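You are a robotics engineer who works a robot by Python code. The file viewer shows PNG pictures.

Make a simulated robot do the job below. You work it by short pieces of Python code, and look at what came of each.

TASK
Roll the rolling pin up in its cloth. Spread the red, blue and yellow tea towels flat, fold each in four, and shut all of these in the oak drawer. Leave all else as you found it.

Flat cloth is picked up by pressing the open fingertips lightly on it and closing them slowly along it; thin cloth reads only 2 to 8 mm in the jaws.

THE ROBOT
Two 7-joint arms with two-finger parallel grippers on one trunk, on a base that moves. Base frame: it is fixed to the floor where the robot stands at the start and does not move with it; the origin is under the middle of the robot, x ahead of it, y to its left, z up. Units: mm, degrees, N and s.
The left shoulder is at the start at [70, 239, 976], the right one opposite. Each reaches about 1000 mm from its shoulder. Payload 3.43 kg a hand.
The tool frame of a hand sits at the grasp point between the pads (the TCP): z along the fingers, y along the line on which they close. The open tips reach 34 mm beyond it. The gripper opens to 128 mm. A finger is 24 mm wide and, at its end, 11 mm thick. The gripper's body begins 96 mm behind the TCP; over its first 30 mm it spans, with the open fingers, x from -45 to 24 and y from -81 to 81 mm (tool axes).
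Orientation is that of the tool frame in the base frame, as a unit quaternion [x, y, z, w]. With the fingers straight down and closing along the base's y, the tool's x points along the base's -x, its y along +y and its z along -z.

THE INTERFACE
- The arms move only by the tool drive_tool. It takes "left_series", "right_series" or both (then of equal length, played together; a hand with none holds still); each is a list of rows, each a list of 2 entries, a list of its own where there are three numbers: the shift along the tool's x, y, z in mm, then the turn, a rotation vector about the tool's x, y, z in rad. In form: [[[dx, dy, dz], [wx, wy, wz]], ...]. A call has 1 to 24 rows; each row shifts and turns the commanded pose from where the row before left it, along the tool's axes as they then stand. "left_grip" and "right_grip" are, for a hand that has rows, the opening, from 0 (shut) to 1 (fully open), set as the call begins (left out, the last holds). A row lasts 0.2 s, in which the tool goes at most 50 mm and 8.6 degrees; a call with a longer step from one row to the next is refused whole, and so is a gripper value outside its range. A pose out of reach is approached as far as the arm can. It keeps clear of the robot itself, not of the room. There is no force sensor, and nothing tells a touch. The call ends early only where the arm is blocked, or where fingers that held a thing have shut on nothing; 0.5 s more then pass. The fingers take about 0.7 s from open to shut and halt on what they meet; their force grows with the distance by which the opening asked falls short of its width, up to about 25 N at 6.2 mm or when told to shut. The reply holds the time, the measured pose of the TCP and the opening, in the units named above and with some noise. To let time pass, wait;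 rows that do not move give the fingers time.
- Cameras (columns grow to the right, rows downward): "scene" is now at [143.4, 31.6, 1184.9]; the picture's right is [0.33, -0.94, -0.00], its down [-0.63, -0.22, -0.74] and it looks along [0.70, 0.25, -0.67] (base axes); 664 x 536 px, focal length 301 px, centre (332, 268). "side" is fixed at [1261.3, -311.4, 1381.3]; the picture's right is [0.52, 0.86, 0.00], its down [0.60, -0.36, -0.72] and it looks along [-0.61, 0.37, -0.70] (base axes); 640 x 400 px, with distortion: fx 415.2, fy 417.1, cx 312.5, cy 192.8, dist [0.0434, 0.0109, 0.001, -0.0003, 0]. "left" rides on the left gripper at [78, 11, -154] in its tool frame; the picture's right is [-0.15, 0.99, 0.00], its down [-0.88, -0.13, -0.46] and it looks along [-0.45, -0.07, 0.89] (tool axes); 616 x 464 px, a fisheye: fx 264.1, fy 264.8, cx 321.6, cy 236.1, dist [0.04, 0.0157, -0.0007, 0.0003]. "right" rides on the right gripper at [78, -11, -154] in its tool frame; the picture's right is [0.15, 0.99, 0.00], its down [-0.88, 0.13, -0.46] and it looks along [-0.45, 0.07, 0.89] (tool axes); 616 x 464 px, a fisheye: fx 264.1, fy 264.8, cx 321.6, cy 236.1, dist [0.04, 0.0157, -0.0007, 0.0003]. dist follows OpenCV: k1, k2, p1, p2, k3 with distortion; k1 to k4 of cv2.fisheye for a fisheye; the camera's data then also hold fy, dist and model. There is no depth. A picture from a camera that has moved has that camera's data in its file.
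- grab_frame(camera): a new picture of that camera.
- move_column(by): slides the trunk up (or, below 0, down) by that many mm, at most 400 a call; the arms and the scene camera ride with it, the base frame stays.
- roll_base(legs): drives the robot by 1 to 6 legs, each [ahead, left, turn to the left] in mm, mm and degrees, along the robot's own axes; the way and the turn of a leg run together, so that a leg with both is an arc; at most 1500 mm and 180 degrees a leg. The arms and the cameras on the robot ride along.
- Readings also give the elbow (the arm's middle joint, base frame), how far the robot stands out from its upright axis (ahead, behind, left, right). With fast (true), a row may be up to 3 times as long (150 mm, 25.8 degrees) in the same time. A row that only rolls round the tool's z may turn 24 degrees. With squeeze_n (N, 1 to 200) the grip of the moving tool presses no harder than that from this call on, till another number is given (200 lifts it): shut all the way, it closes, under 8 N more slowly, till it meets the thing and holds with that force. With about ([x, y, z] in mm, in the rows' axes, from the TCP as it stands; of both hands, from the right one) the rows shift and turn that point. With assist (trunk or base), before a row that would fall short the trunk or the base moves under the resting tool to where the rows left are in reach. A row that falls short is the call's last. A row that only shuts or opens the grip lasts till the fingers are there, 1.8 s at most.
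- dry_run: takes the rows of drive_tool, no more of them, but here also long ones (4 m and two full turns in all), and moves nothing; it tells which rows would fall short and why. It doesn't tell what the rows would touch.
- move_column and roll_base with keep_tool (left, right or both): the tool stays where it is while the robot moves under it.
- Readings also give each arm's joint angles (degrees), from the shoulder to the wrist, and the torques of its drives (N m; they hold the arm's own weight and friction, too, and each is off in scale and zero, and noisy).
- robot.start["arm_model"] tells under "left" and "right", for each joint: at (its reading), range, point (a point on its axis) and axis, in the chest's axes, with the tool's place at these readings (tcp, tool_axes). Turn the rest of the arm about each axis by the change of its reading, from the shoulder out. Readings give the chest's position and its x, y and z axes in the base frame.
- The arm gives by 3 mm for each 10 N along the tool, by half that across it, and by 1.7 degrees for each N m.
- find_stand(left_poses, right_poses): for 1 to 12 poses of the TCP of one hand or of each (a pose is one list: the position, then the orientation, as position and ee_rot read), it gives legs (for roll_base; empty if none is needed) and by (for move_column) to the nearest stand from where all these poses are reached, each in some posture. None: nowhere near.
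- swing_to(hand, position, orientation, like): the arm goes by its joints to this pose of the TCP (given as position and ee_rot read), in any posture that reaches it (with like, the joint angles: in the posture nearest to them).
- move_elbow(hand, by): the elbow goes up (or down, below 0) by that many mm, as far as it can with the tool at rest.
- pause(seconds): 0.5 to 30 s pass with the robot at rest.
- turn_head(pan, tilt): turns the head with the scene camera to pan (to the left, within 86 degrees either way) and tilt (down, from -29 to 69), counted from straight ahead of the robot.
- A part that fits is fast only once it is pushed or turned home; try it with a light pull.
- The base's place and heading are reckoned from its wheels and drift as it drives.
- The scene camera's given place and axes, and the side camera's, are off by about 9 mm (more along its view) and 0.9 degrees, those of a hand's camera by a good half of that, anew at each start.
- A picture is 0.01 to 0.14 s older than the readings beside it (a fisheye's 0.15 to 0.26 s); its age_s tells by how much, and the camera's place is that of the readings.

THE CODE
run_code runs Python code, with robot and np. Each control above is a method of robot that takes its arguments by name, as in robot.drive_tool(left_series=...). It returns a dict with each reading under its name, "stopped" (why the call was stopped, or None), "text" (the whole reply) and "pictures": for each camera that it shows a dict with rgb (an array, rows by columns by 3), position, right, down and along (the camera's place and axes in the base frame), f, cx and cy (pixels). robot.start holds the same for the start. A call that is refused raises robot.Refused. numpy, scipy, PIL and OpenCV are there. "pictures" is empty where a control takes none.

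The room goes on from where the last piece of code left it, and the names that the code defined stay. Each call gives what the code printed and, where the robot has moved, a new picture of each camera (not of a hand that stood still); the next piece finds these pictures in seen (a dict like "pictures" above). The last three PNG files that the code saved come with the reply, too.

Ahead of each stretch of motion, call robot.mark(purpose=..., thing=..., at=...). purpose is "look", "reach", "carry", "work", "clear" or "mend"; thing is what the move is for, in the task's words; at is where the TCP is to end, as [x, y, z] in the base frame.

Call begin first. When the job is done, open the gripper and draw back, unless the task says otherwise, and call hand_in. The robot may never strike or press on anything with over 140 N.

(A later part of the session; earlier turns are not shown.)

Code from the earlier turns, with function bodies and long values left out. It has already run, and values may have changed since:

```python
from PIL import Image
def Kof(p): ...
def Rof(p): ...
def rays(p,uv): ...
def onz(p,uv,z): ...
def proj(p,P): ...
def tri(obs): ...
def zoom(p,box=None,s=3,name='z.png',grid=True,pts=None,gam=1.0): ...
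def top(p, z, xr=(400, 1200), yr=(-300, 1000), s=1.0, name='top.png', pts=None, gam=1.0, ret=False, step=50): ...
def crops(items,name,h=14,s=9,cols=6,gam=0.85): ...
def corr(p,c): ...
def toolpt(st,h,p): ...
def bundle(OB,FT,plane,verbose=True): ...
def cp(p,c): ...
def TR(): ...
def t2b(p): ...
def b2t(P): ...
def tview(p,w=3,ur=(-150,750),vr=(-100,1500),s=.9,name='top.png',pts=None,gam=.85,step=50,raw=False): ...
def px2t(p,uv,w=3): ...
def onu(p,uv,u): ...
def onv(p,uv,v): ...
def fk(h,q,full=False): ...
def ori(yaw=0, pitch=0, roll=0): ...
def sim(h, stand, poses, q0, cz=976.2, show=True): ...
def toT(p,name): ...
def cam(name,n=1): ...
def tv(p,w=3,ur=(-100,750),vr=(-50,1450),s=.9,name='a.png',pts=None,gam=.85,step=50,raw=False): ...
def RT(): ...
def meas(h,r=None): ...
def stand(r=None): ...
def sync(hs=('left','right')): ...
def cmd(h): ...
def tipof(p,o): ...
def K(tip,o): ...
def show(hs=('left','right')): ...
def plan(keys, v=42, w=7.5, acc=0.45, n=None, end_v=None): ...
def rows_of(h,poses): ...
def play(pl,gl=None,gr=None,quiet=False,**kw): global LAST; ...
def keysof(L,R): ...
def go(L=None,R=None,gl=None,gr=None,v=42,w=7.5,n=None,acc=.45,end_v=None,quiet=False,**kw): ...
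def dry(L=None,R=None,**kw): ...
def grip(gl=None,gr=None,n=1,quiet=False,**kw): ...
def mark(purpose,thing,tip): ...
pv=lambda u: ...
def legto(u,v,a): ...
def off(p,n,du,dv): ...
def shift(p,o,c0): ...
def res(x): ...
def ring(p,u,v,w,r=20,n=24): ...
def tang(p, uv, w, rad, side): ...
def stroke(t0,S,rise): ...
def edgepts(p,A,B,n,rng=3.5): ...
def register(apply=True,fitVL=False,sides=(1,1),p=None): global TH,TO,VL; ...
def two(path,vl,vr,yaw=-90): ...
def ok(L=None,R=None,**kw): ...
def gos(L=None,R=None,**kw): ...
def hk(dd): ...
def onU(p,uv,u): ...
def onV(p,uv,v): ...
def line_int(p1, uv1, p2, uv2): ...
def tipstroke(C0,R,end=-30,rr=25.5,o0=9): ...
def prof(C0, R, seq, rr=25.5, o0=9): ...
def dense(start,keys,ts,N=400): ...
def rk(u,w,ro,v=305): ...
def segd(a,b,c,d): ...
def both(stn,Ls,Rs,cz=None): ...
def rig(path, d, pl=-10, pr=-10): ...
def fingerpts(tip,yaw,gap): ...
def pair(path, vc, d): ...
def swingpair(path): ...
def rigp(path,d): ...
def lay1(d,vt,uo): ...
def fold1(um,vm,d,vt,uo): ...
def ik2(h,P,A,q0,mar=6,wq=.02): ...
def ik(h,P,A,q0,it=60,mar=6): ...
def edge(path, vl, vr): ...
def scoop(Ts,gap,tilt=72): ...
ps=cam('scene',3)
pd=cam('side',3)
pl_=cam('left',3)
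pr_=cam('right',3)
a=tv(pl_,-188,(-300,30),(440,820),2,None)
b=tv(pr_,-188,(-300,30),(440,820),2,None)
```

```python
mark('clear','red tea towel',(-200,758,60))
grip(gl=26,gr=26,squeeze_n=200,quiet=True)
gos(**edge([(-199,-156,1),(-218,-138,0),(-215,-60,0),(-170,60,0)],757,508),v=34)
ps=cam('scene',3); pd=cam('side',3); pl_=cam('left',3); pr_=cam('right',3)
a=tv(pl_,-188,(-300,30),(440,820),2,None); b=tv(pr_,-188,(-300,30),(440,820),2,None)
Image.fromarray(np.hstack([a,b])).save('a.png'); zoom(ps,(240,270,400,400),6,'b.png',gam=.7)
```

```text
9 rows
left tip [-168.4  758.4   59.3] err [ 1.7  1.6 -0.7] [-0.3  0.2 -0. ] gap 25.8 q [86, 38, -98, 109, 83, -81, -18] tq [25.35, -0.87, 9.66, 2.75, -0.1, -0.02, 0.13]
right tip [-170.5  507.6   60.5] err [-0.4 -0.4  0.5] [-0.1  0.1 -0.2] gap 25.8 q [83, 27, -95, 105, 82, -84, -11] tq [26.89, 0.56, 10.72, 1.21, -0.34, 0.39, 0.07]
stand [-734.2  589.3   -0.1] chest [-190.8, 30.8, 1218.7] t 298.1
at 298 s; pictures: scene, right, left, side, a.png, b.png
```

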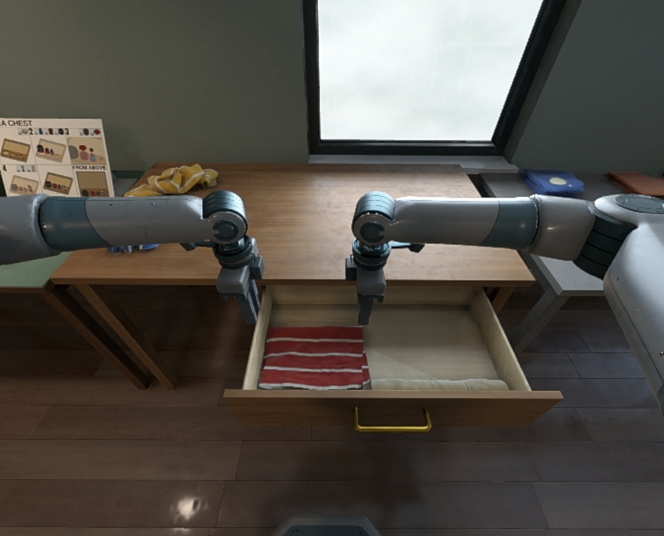

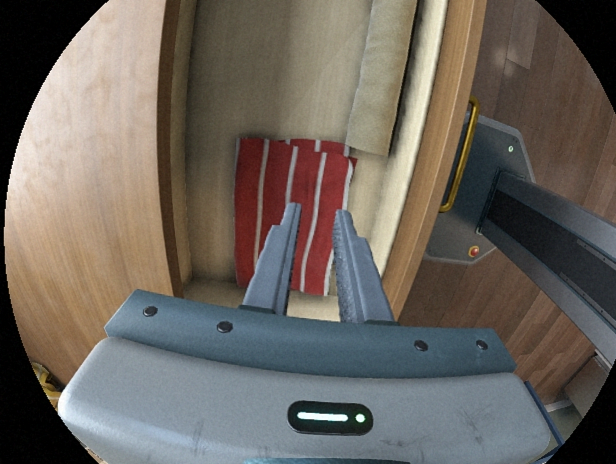

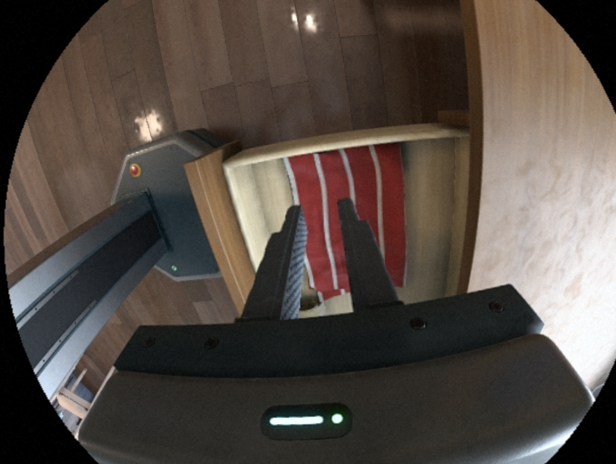

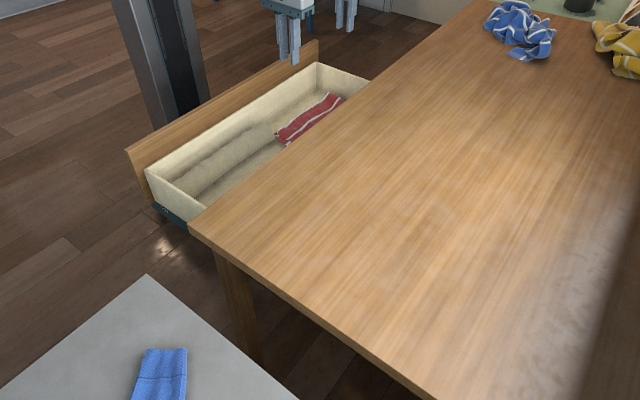

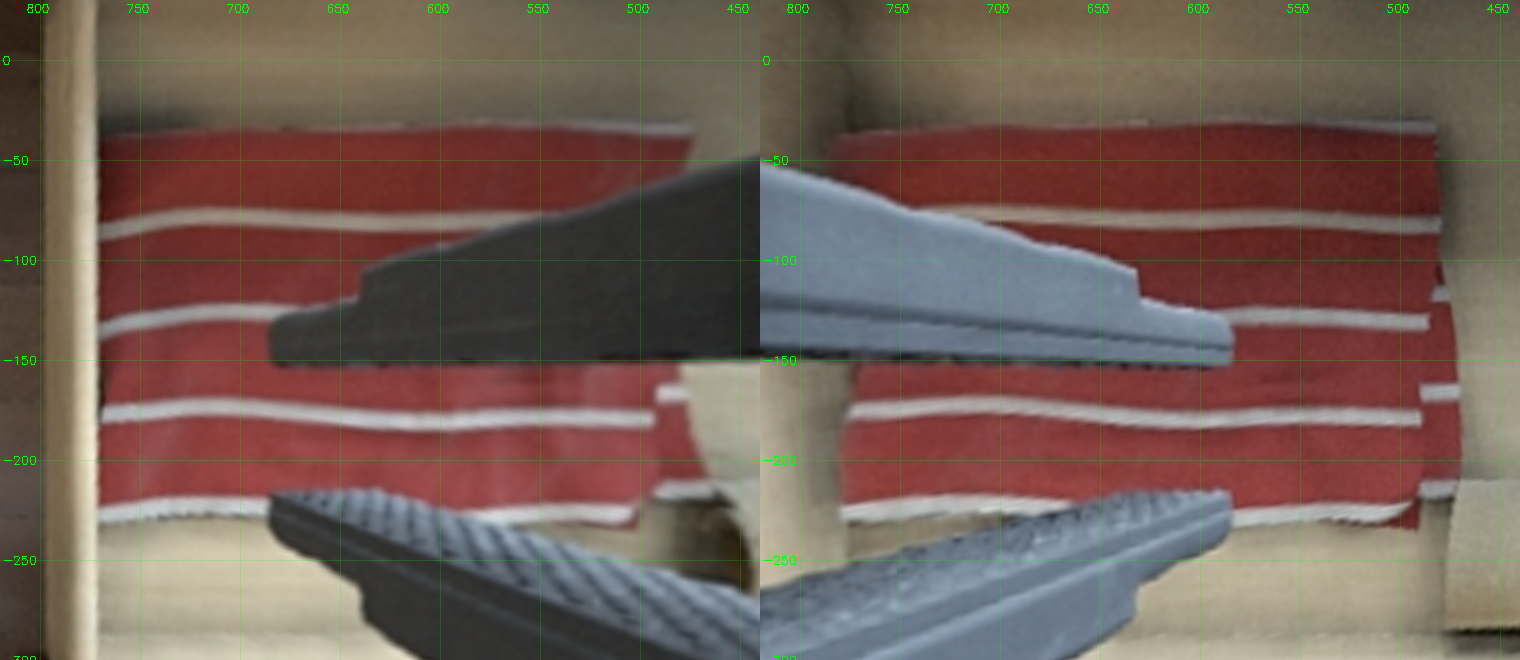

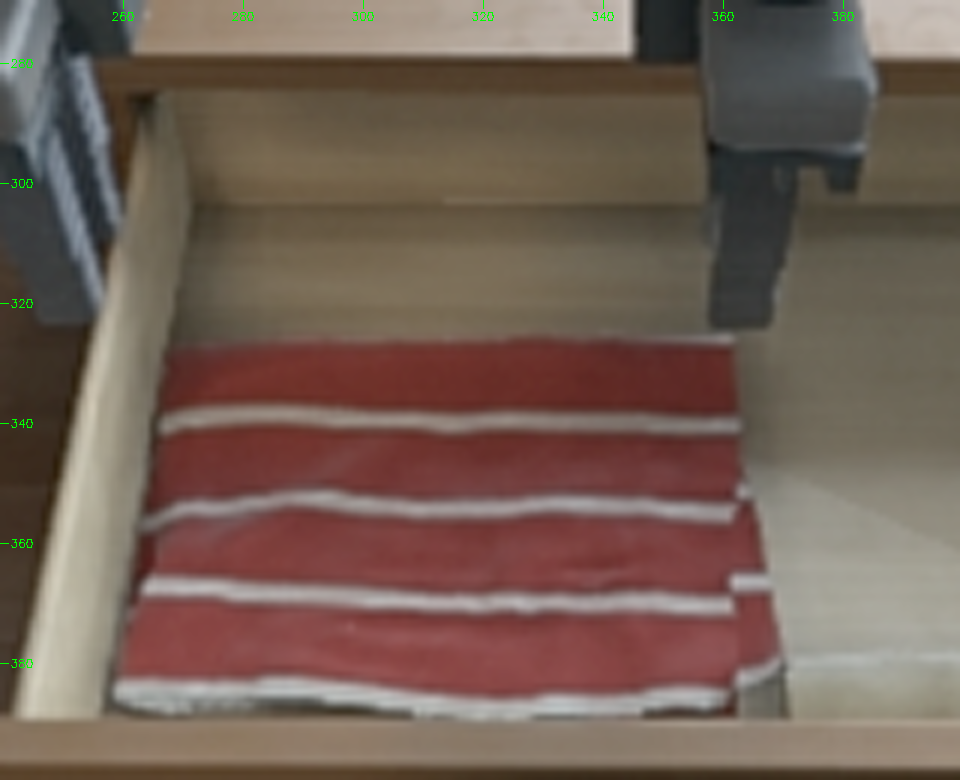

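```python
mark('reach','blue tea towel',(225,1020,0))
gos(L=[K((-150,800,150),ori(-75)),K((-90,850,210),ori(-60))],R=[K((-140,505,120),ori(70)),K((-90,520,150),ori(45))],gl=50,gr=50,quiet=True)
LAST=robot.roll_base(legs=[legto(-440,1010,0)]); sync(); register(sides=(0,1)); show()
ps=cam('scene',4); pd=cam('side',4); pl_=cam('left',3); pr_=cam('right',3)
tv(ps,10,(50,700),(930,1400),1.8,'a.png')
```

```text
reg du,dv,dth,dVL [-1.79, -2.84, -0.24, 0.0] n 45 0 25 inl 45 0 24
left tip [ 206.  1275.8  207.6] err [0. 0. 0.] [0. 0. 0.] gap 49.8 q [97, 42, -92, 94, 95, -92, -8] tq [27.35, -2.71, 10.88, 1.35, 0.08, -0.08, 0.15]
right tip [206.9 944.2 149.4] err [0. 0. 0.] [0. 0. 0.] gap 49.8 q [89, 22, -89, 89, 89, -91, 22] tq [29.59, 1.35, 10.28, 0.24, -0.15, 0.19, 0.13]
stand [-438.2 1003.9    0.9] chest [-66.2, 532.0, 1222.4] t 303.7
at 304 s; pictures: scene, right, left, side, a.png
```

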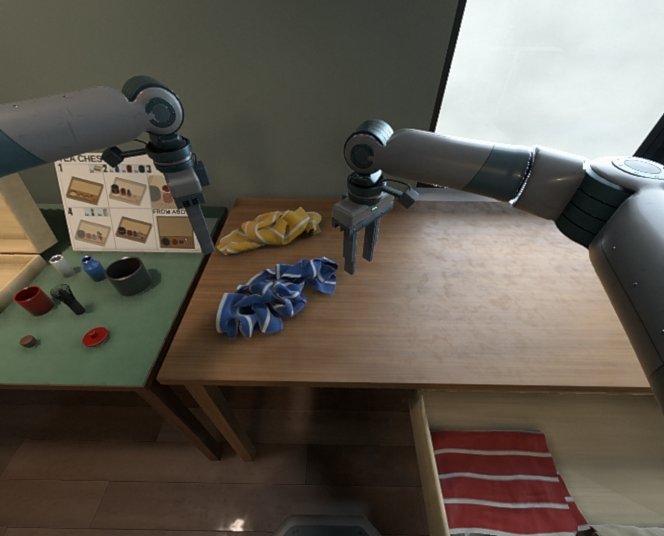

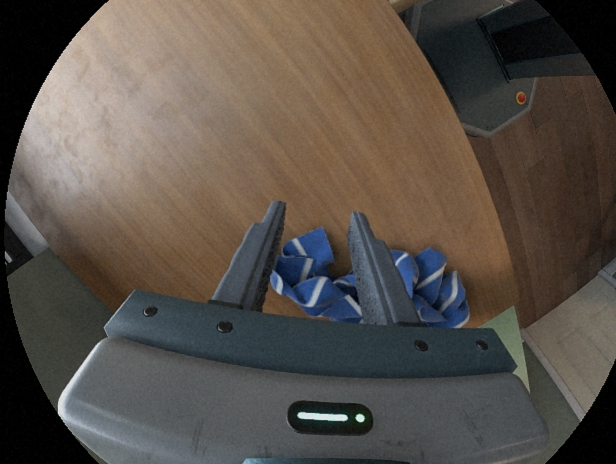

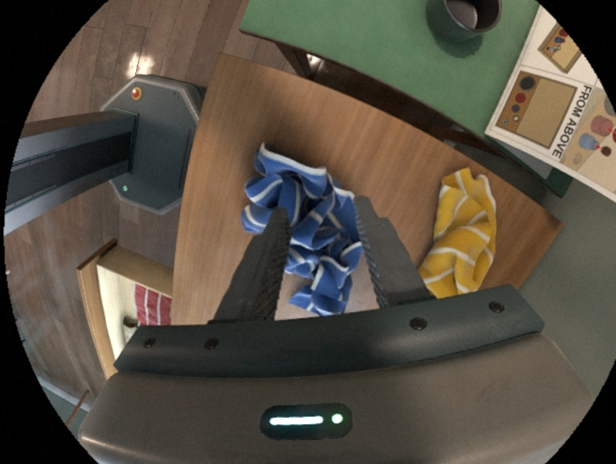

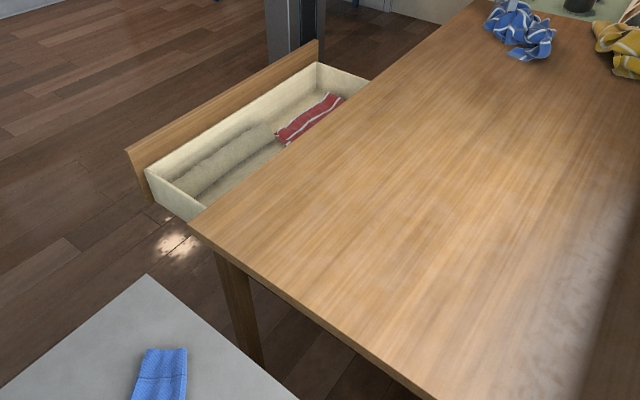

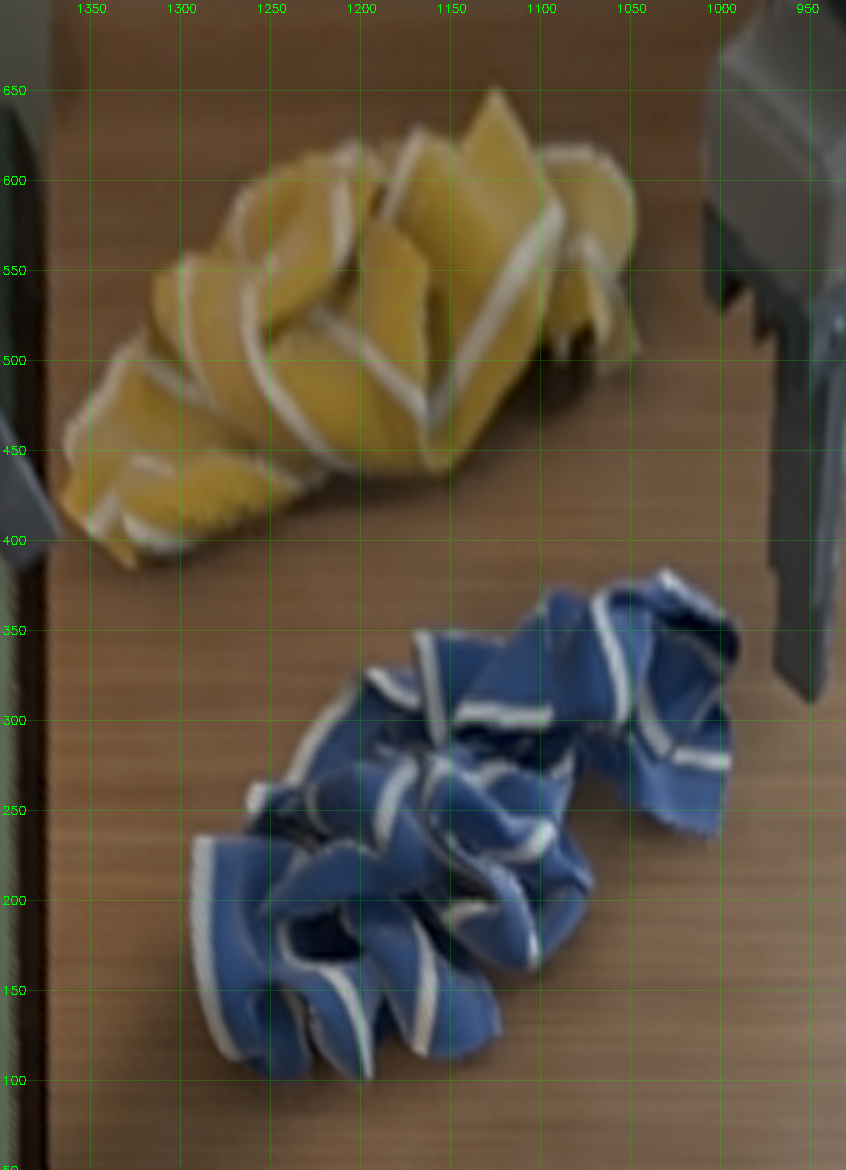

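```python
zoom(ps,(205,245,350,345),9,'a.png',gam=.65); zoom(pl_,(230,130,385,330),6,'b.png',gam=.65); zoom(pr_,(260,215,480,335),6,'c.png',gam=.65)
```

```text
at 304 s; pictures: a.png, b.png, c.png
```

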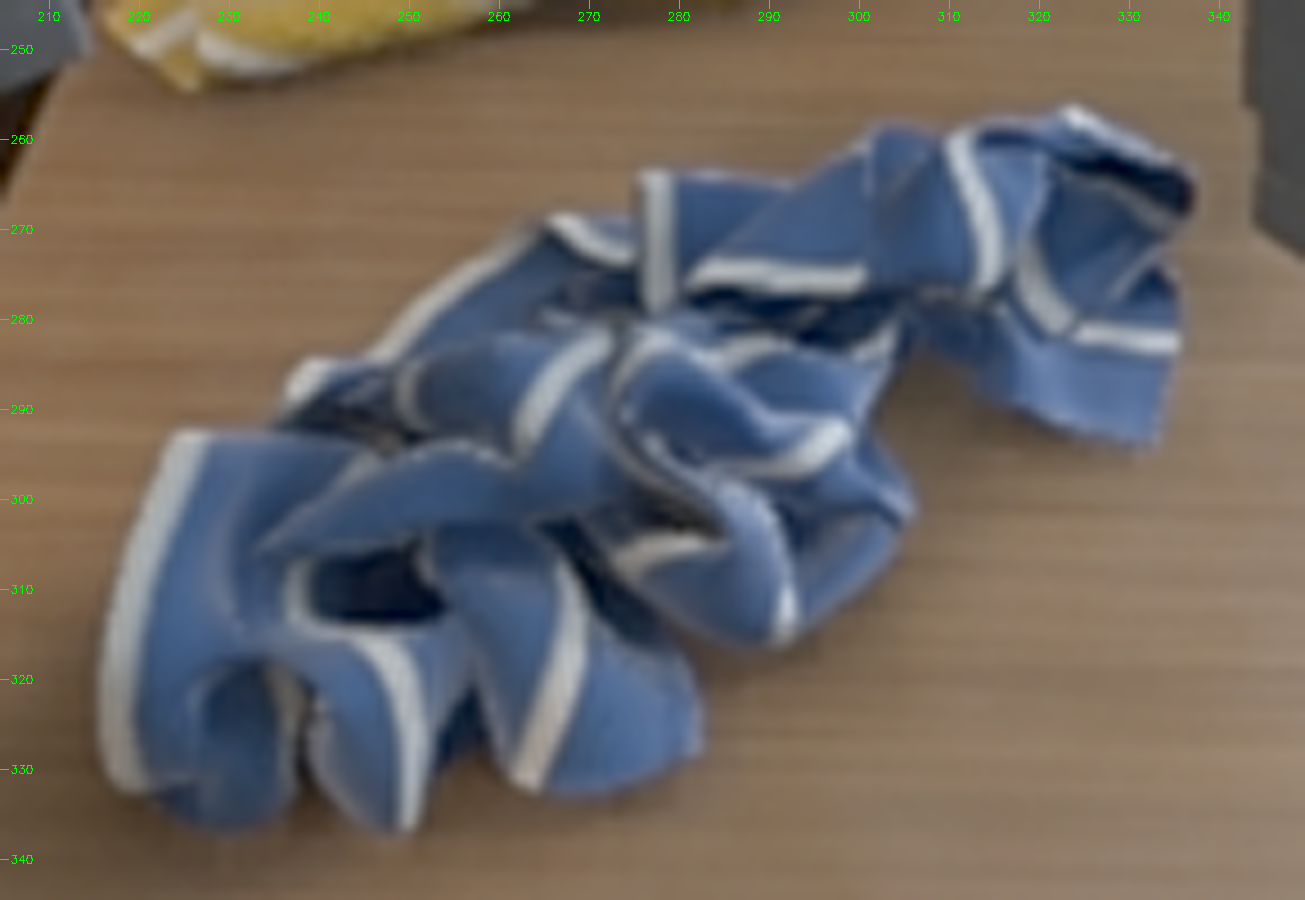

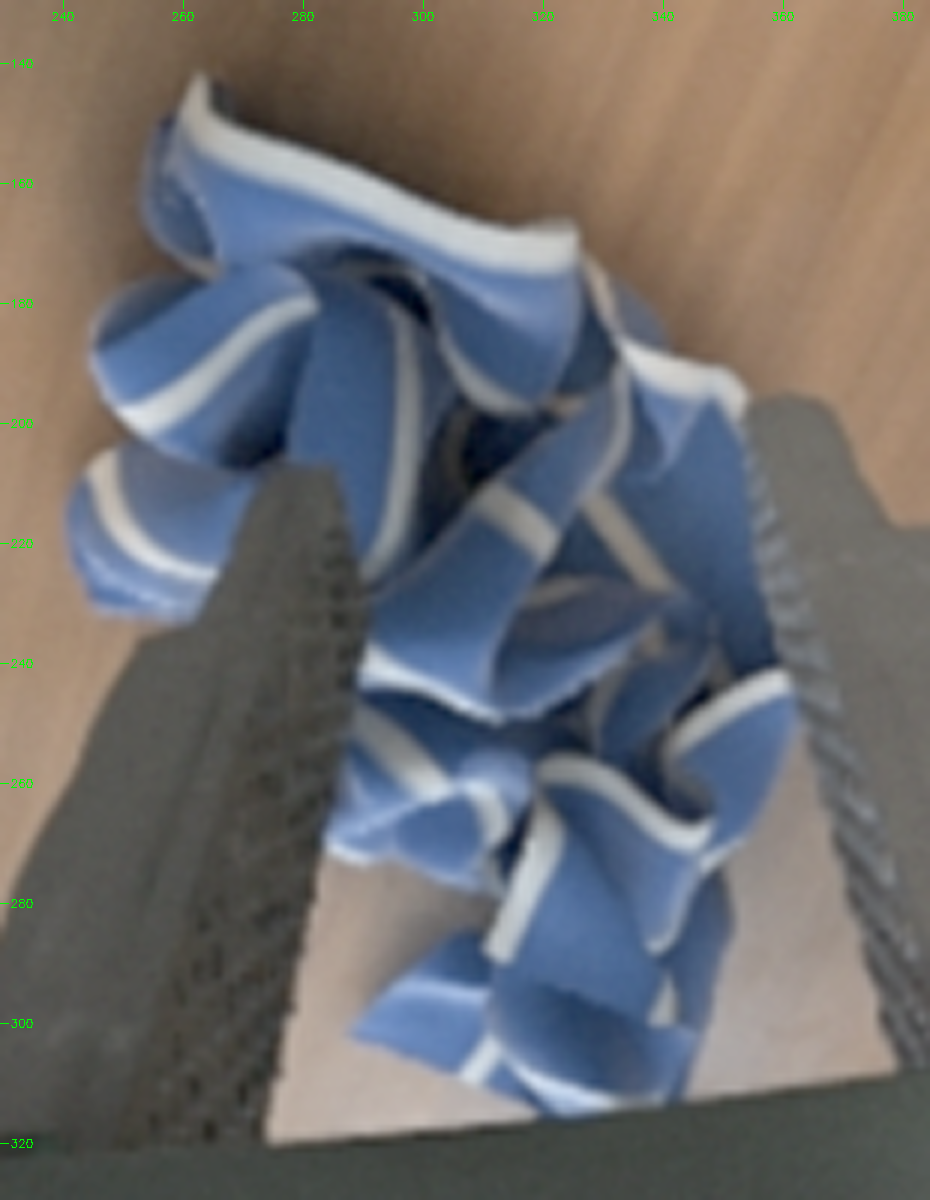

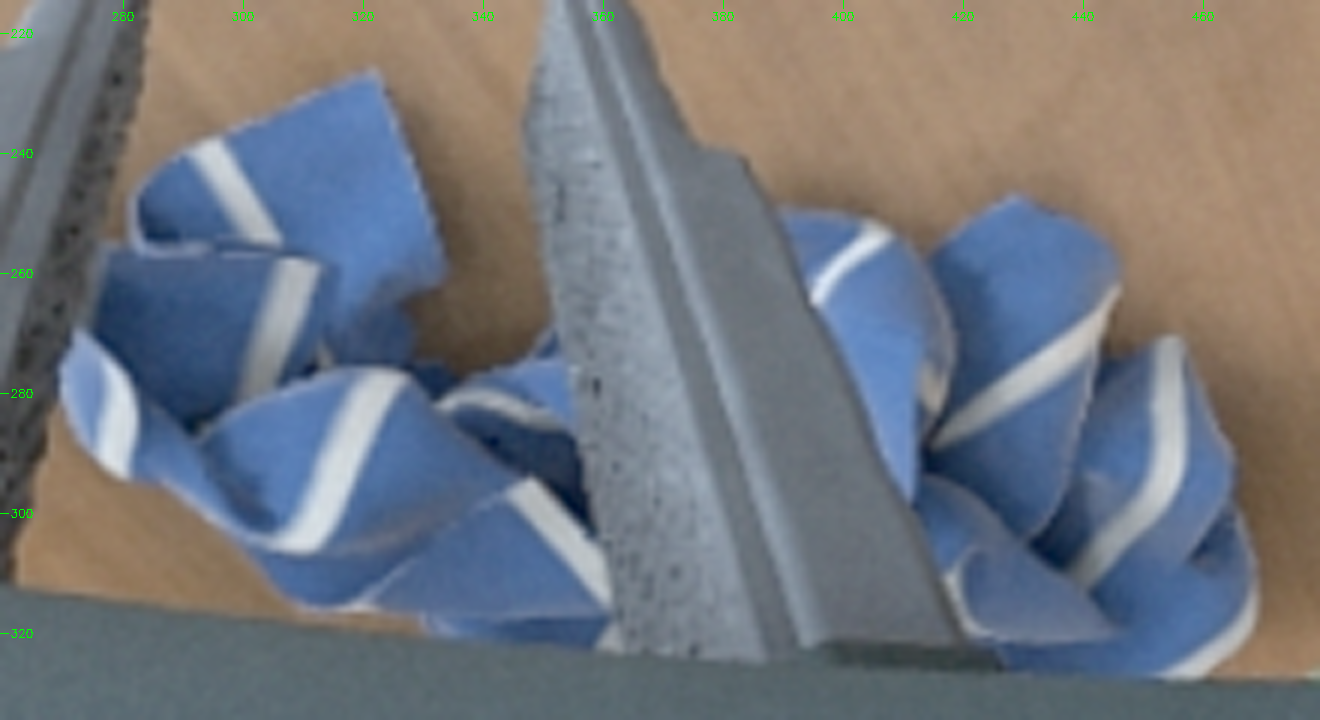

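```python
print('Wc',tri([(ps,(300.5,276.5)),(pl_,(311,289.5)),(pr_,(348,294))]))
print('W white edge',tri([(ps,(281.5,276.5)),(pl_,(319.5,262))]))
print('W hem',tri([(ps,(301,260.5)),(pl_,(340,298)),(pr_,(321,315))]))
print('P',tri([(ps,(333,294)),(pl_,(288,301.5)),(pr_,(322,226))]))
print('P hem st',tri([(ps,(335.5,282.7)),(pl_,(308.5,310)),(pr_,(293.5,238.5))]))
print('P long',tri([(ps,(315,288.5)),(pl_,(295.5,293)),(pr_,(333.5,261.5))]))
print('st',tri([(ps,(314,276)),(pr_,(324.5,276.5))]),tri([(ps,(311,259.5)),(pr_,(308,305.5))]))
print('st2',tri([(ps,(323,280)),(pr_,(309,258))]),'top',tri([(ps,(324,257)),(pr_,(280,293))]))
zoom(pd,(480,0,565,70),13,'a.png',gam=.8)
```

```text
Wc (array([ 260.6, 1088.8,   51.6]), array([2.5, 1. , 2.1]))
W white edge (array([ 258.4, 1138.9,   47. ]), array([3.2, 3.2]))
W hem (array([ 310.8, 1093. ,   59. ]), array([3.7, 2.1, 2.3]))
P (array([ 243.1, 1003.3,    0.7]), array([2.8, 1.2, 2. ]))
P hem st (array([288.3, 996.1,  -2. ]), array([2.3, 0.6, 1.9]))
P long (array([ 249.2, 1049.1,   21.7]), array([4.1, 3.5, 7. ]))
st (array([ 273.5, 1053.1,   40.1]), array([1.3, 1.3])) (array([ 307.4, 1062. ,   69.1]), array([1.4, 1.4]))
st2 (array([ 283.4, 1029.5,   13.7]), array([0.9, 0.9])) top (array([ 329.2, 1028.2,   59.8]), array([2.2, 2.2]))
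at 304 s; pictures: a.png
```

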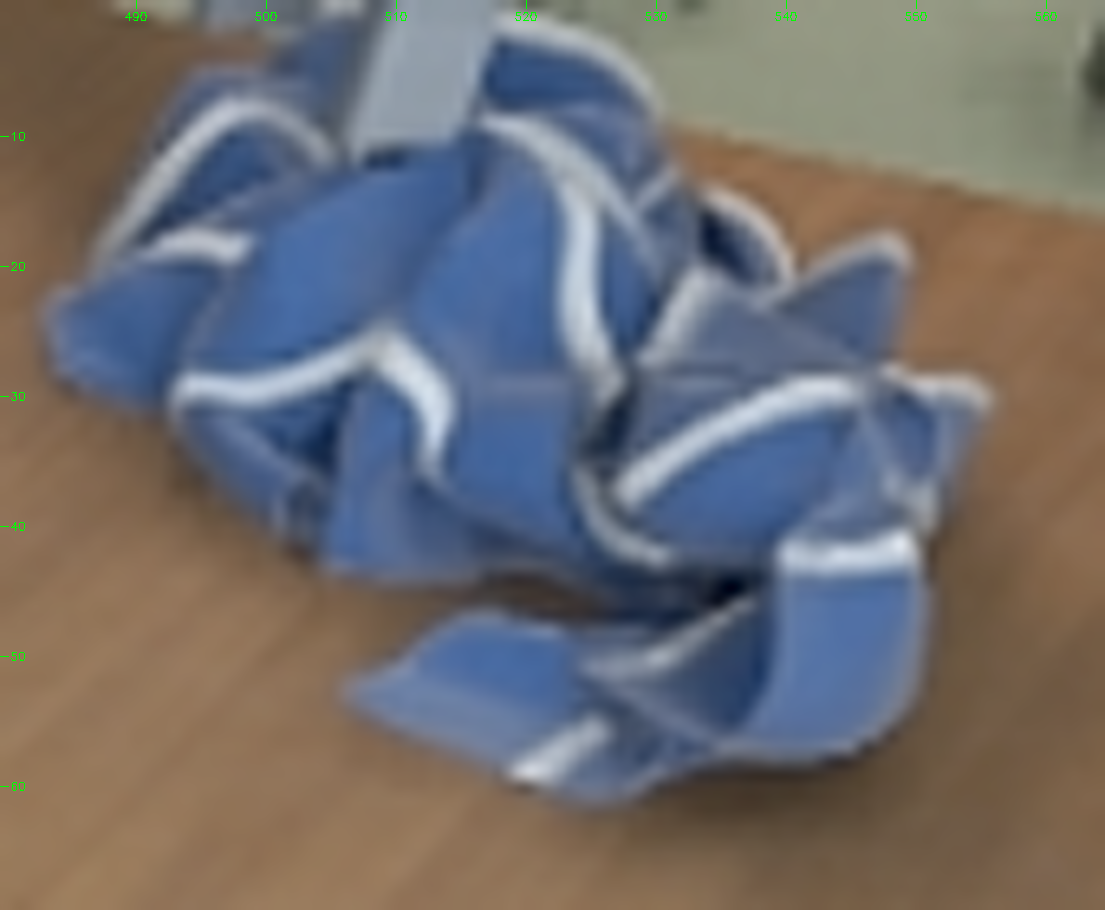

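```python
mark('reach','blue tea towel (plain corner)',(272,1009,0))
gos(L=[K((250,1090,170),ori(-88)),K((270,1006,85),ori(-99)),K((270,1006,45),ori(-99))],R=[K((150,760,160),ori(35)),K((120,700,160),ori(30)),K((110,690,160),ori(30))],gl=40)
pl_=cam('left',3); ps=cam('scene',3)
tv(pl_,2,(200,350),(940,1090),5,'a.png',pts=fingerpts((271,1009,0),-99,40)); zoom(ps,(290,235,370,310),10,'b.png',gam=.7)
```

```text
11 rows
left tip [ 269.2 1005.4   45.5] err [-0.9 -0.8  0.5] [ 0.2 -0.1  0. ] gap 39.8 q [83, 6, -96, 63, 86, -81, -42] tq [31.18, -1.53, 9.12, 1.68, -0.06, -0.06, 0.03]
right tip [108.8 688.8 160.2] err [-1.3 -1.4  0.2] [ 0.2 -0.1 -0.1] gap 49.8 q [89, 58, -88, 114, 90, -92, 27] tq [21.76, 0.79, 10.34, -0.42, -0.16, 0.32, 0.01]
stand [-443.4 1008.7    0.8] chest [-66.8, 525.3, 1222.2] t 307.4
at 307 s; pictures: scene, right, left, side, a.png, b.png
```

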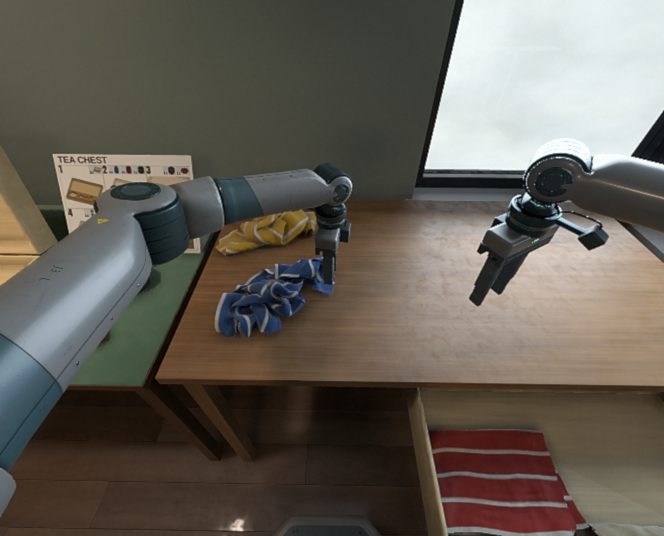

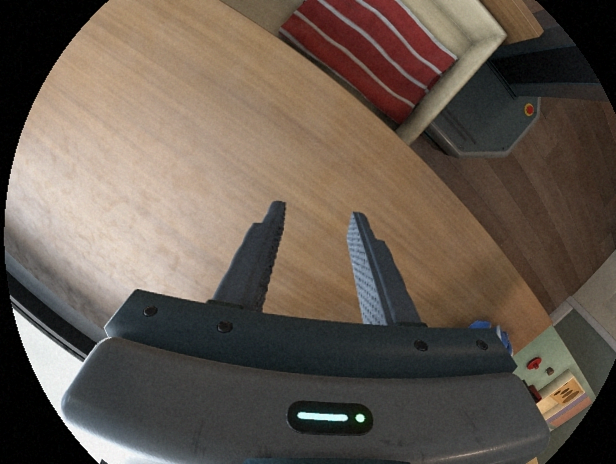

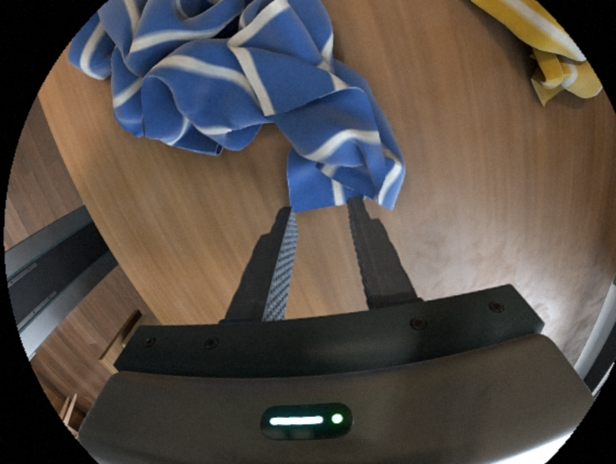

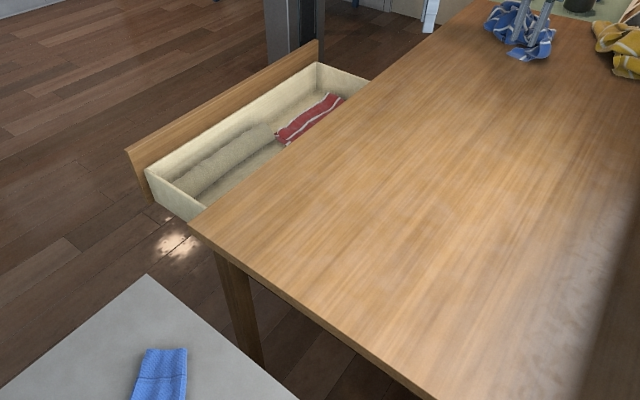

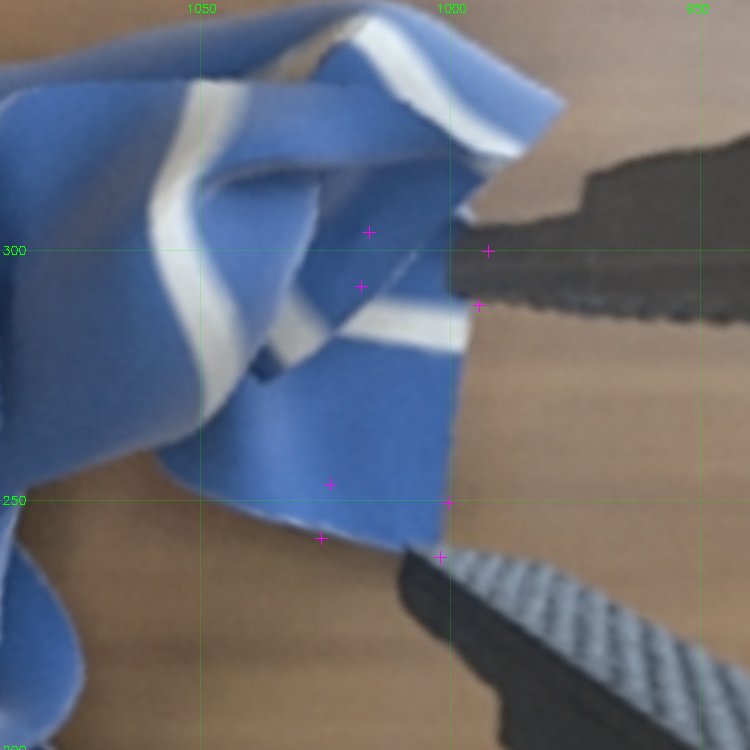

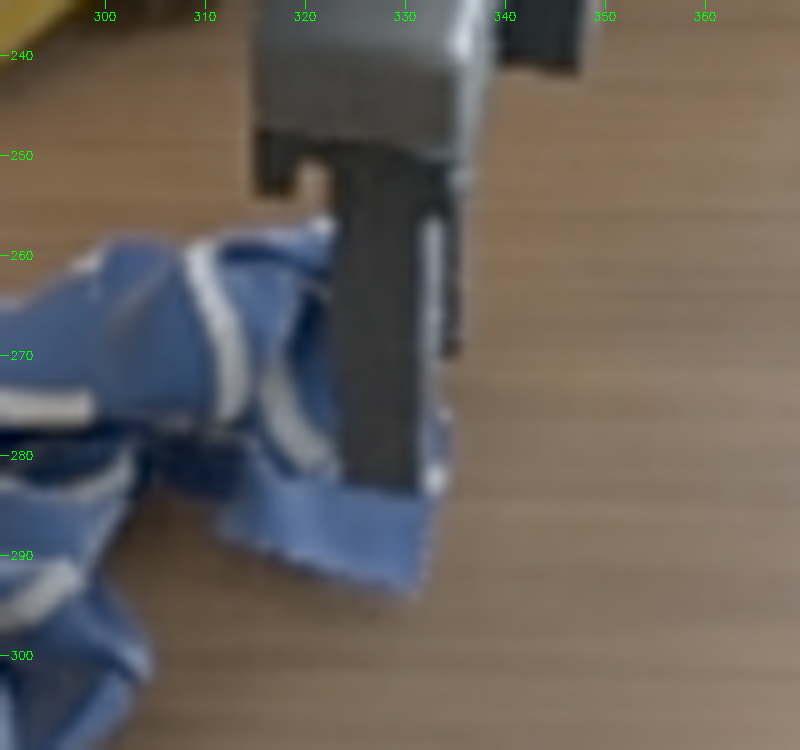

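```python
go(L=[K((268.5,1009,0.3),ori(-99))],gl=36,v=22)
grip(gl=0,squeeze_n=24)
pl_=cam('left',3)
zoom(pl_,(240,120,420,260),6,'a.png',gam=.8)
```

```text
4 rows
left tip [ 268.2 1008.4    4.6] err [-0.6 -0.8  4.3] [ 0.4 -0.4  0. ] gap 35.8 q [81, 6, -98, 61, 85, -78, -43] tq [26.91, -1.56, 6.03, 0.4, -0.13, -0.06, 0.07]
stand [-443.4 1008.7    0.8] chest [-68.0, 524.7, 1222.0] t 308.7
1 rows
left tip [ 269.2 1008.2    4.7] err [ 0.6 -0.8  4.4] [ 0.1 -0.2 -0.2] gap 0.0 q [81, 6, -98, 61, 86, -78, -44] tq [26.27, -2.29, 6.8, 1.35, 0.26, -0.25, 0.04]
stand [-443.3 1008.6    0.8] chest [-67.6, 524.9, 1221.8] t 309.7
at 310 s; pictures: scene, left, side, a.png
```

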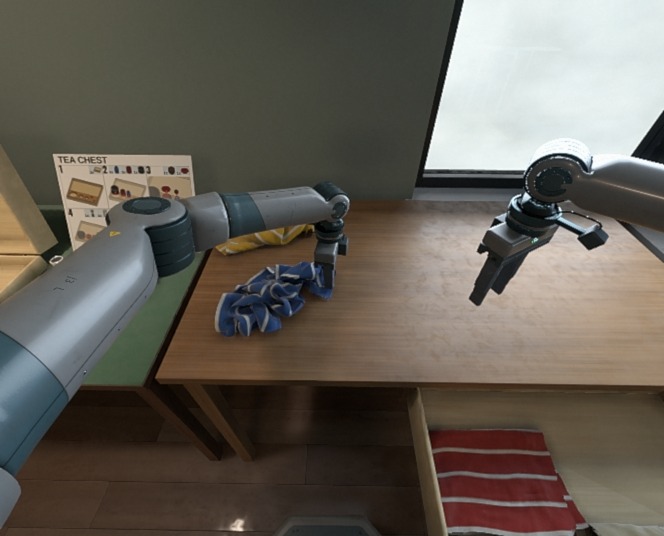

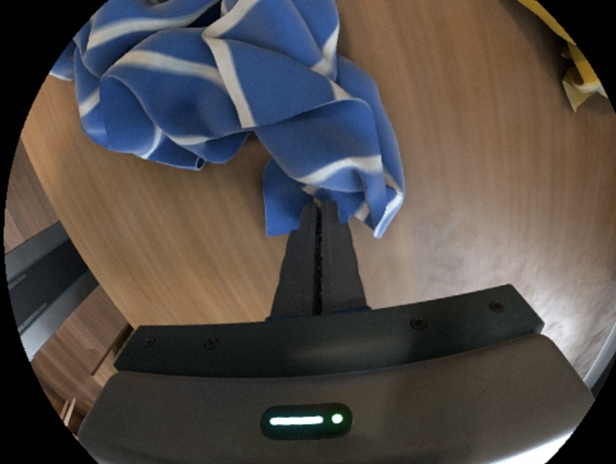

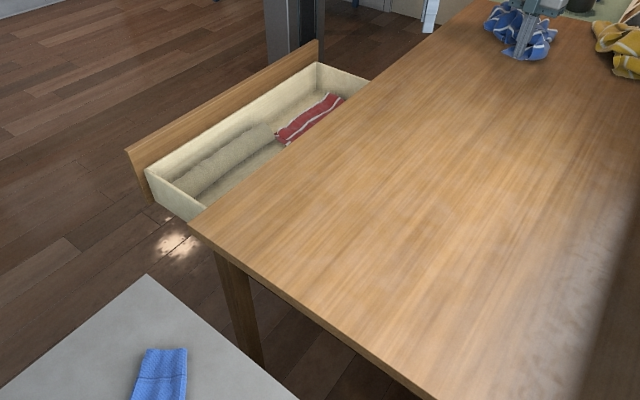

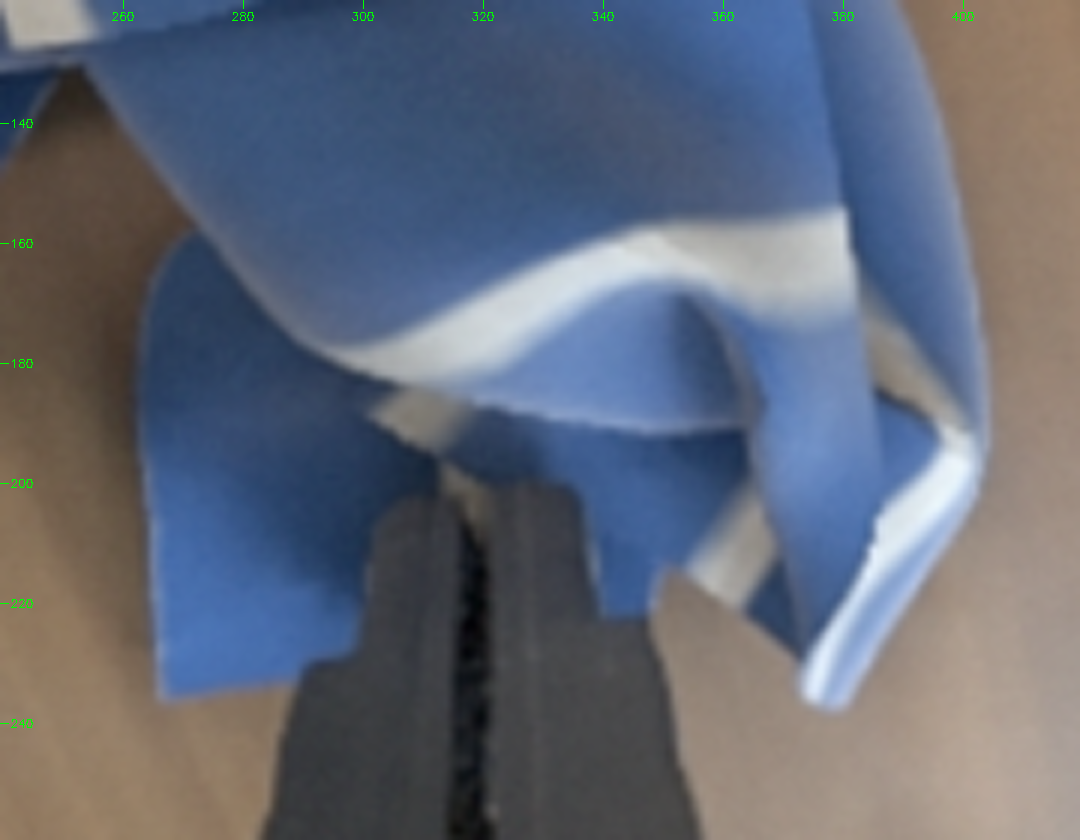

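```python
mark('mend','blue tea towel (plain corner)',(246,1018,0))
go(L=[K((266,1008,22),ori(-101))],v=25,quiet=True)
go(L=[K((246,1016,42),ori(-138))],gl=42,squeeze_n=200)
pl_=cam('left',3); ps=cam('scene',3)
tv(pl_,2,(180,330),(940,1090),5,'a.png',pts=fingerpts((246,1018,0),-138,42)); zoom(ps,(290,235,370,310),10,'b.png',gam=.7)
```

```text
7 rows
left tip [ 245.5 1015.1   42.9] err [-0.7 -0.9  0.9] [ 0.  -0.2  0.1] gap 42.3 q [84, 10, -97, 71, 86, -80, -76] tq [31.26, -0.76, 9.6, 1.92, 0.12, -0.07, 0.06]
stand [-443.4 1008.7    0.8] chest [-66.9, 525.4, 1222.5] t 312.5
at 313 s; pictures: scene, left, side, a.png, b.png
```

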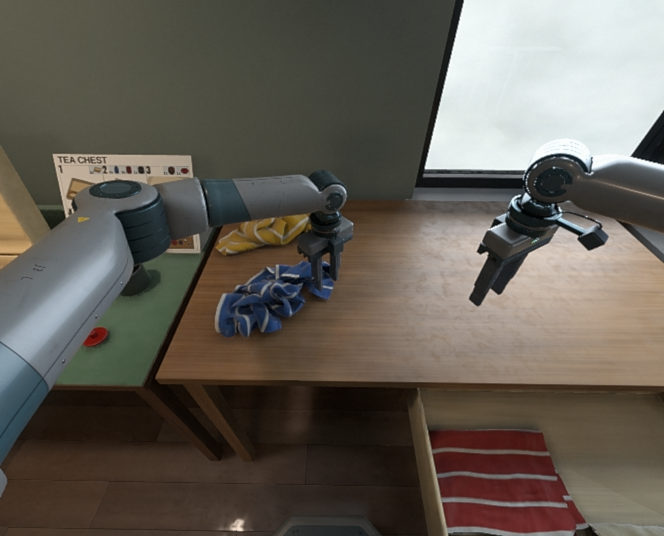

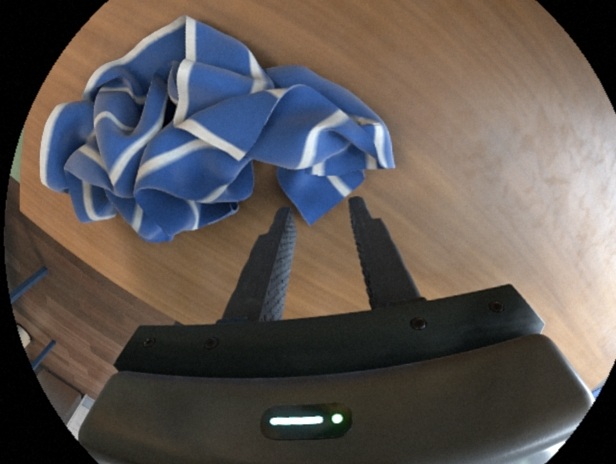

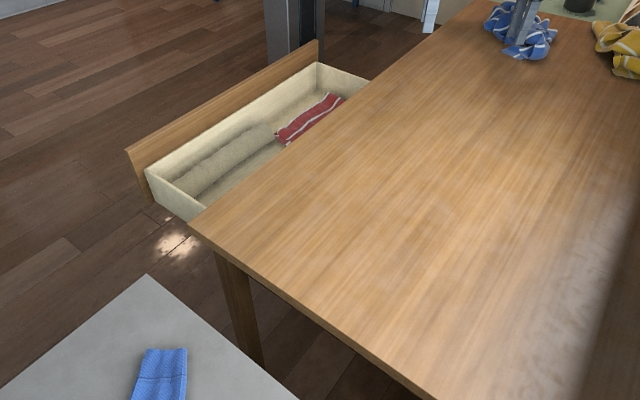

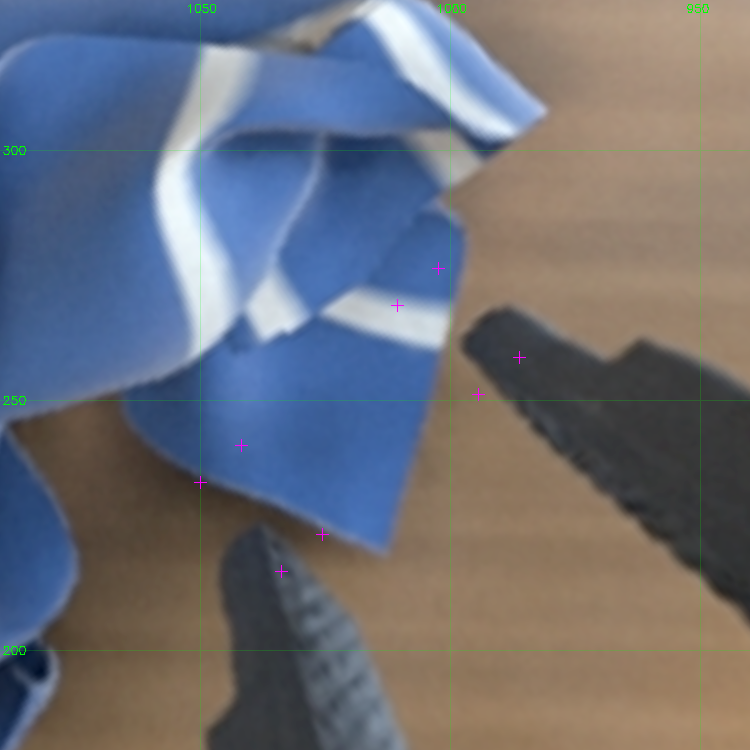

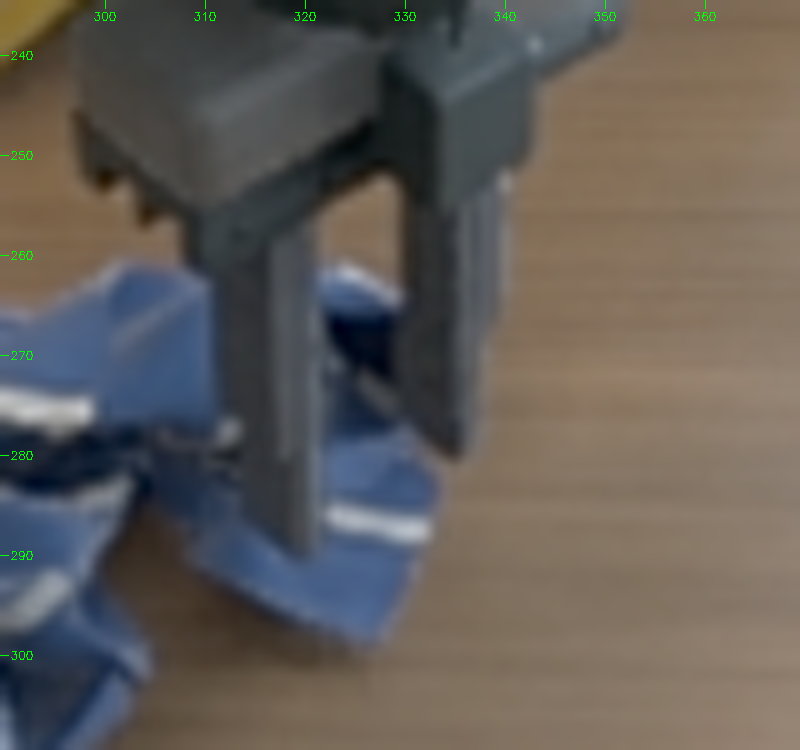

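```python
go(L=[K((246,1028,22),ori(-149)),K((246.5,1029.5,0.0),ori(-149))],gl=39,v=22)
grip(gl=0,squeeze_n=24)
pl_=cam('left',3)
zoom(pl_,(240,120,420,260),6,'a.png',gam=.8)
```

```text
4 rows
left tip [ 245.5 1029.     3.4] err [-1.  -0.6  3.4] [ 0.2 -0.1  0.2] gap 39.2 q [81, 11, -98, 70, 84, -78, -89] tq [26.98, -2.0, 7.54, 1.22, -0.16, 0.02, 0.02]
stand [-443.4 1008.7    0.8] chest [-67.9, 525.1, 1222.6] t 313.8
1 rows
left tip [ 246.  1028.8    3.4] err [-0.7 -0.8  3.4] [ 0.1 -0.2 -0.1] gap 2.8 q [81, 11, -98, 70, 84, -78, -89] tq [28.18, -1.02, 7.37, 1.48, -0.13, -0.21, 0.09]
stand [-443.4 1008.7    0.8] chest [-67.5, 525.1, 1222.5] t 318.9
at 319 s; pictures: scene, left, side, a.png
```

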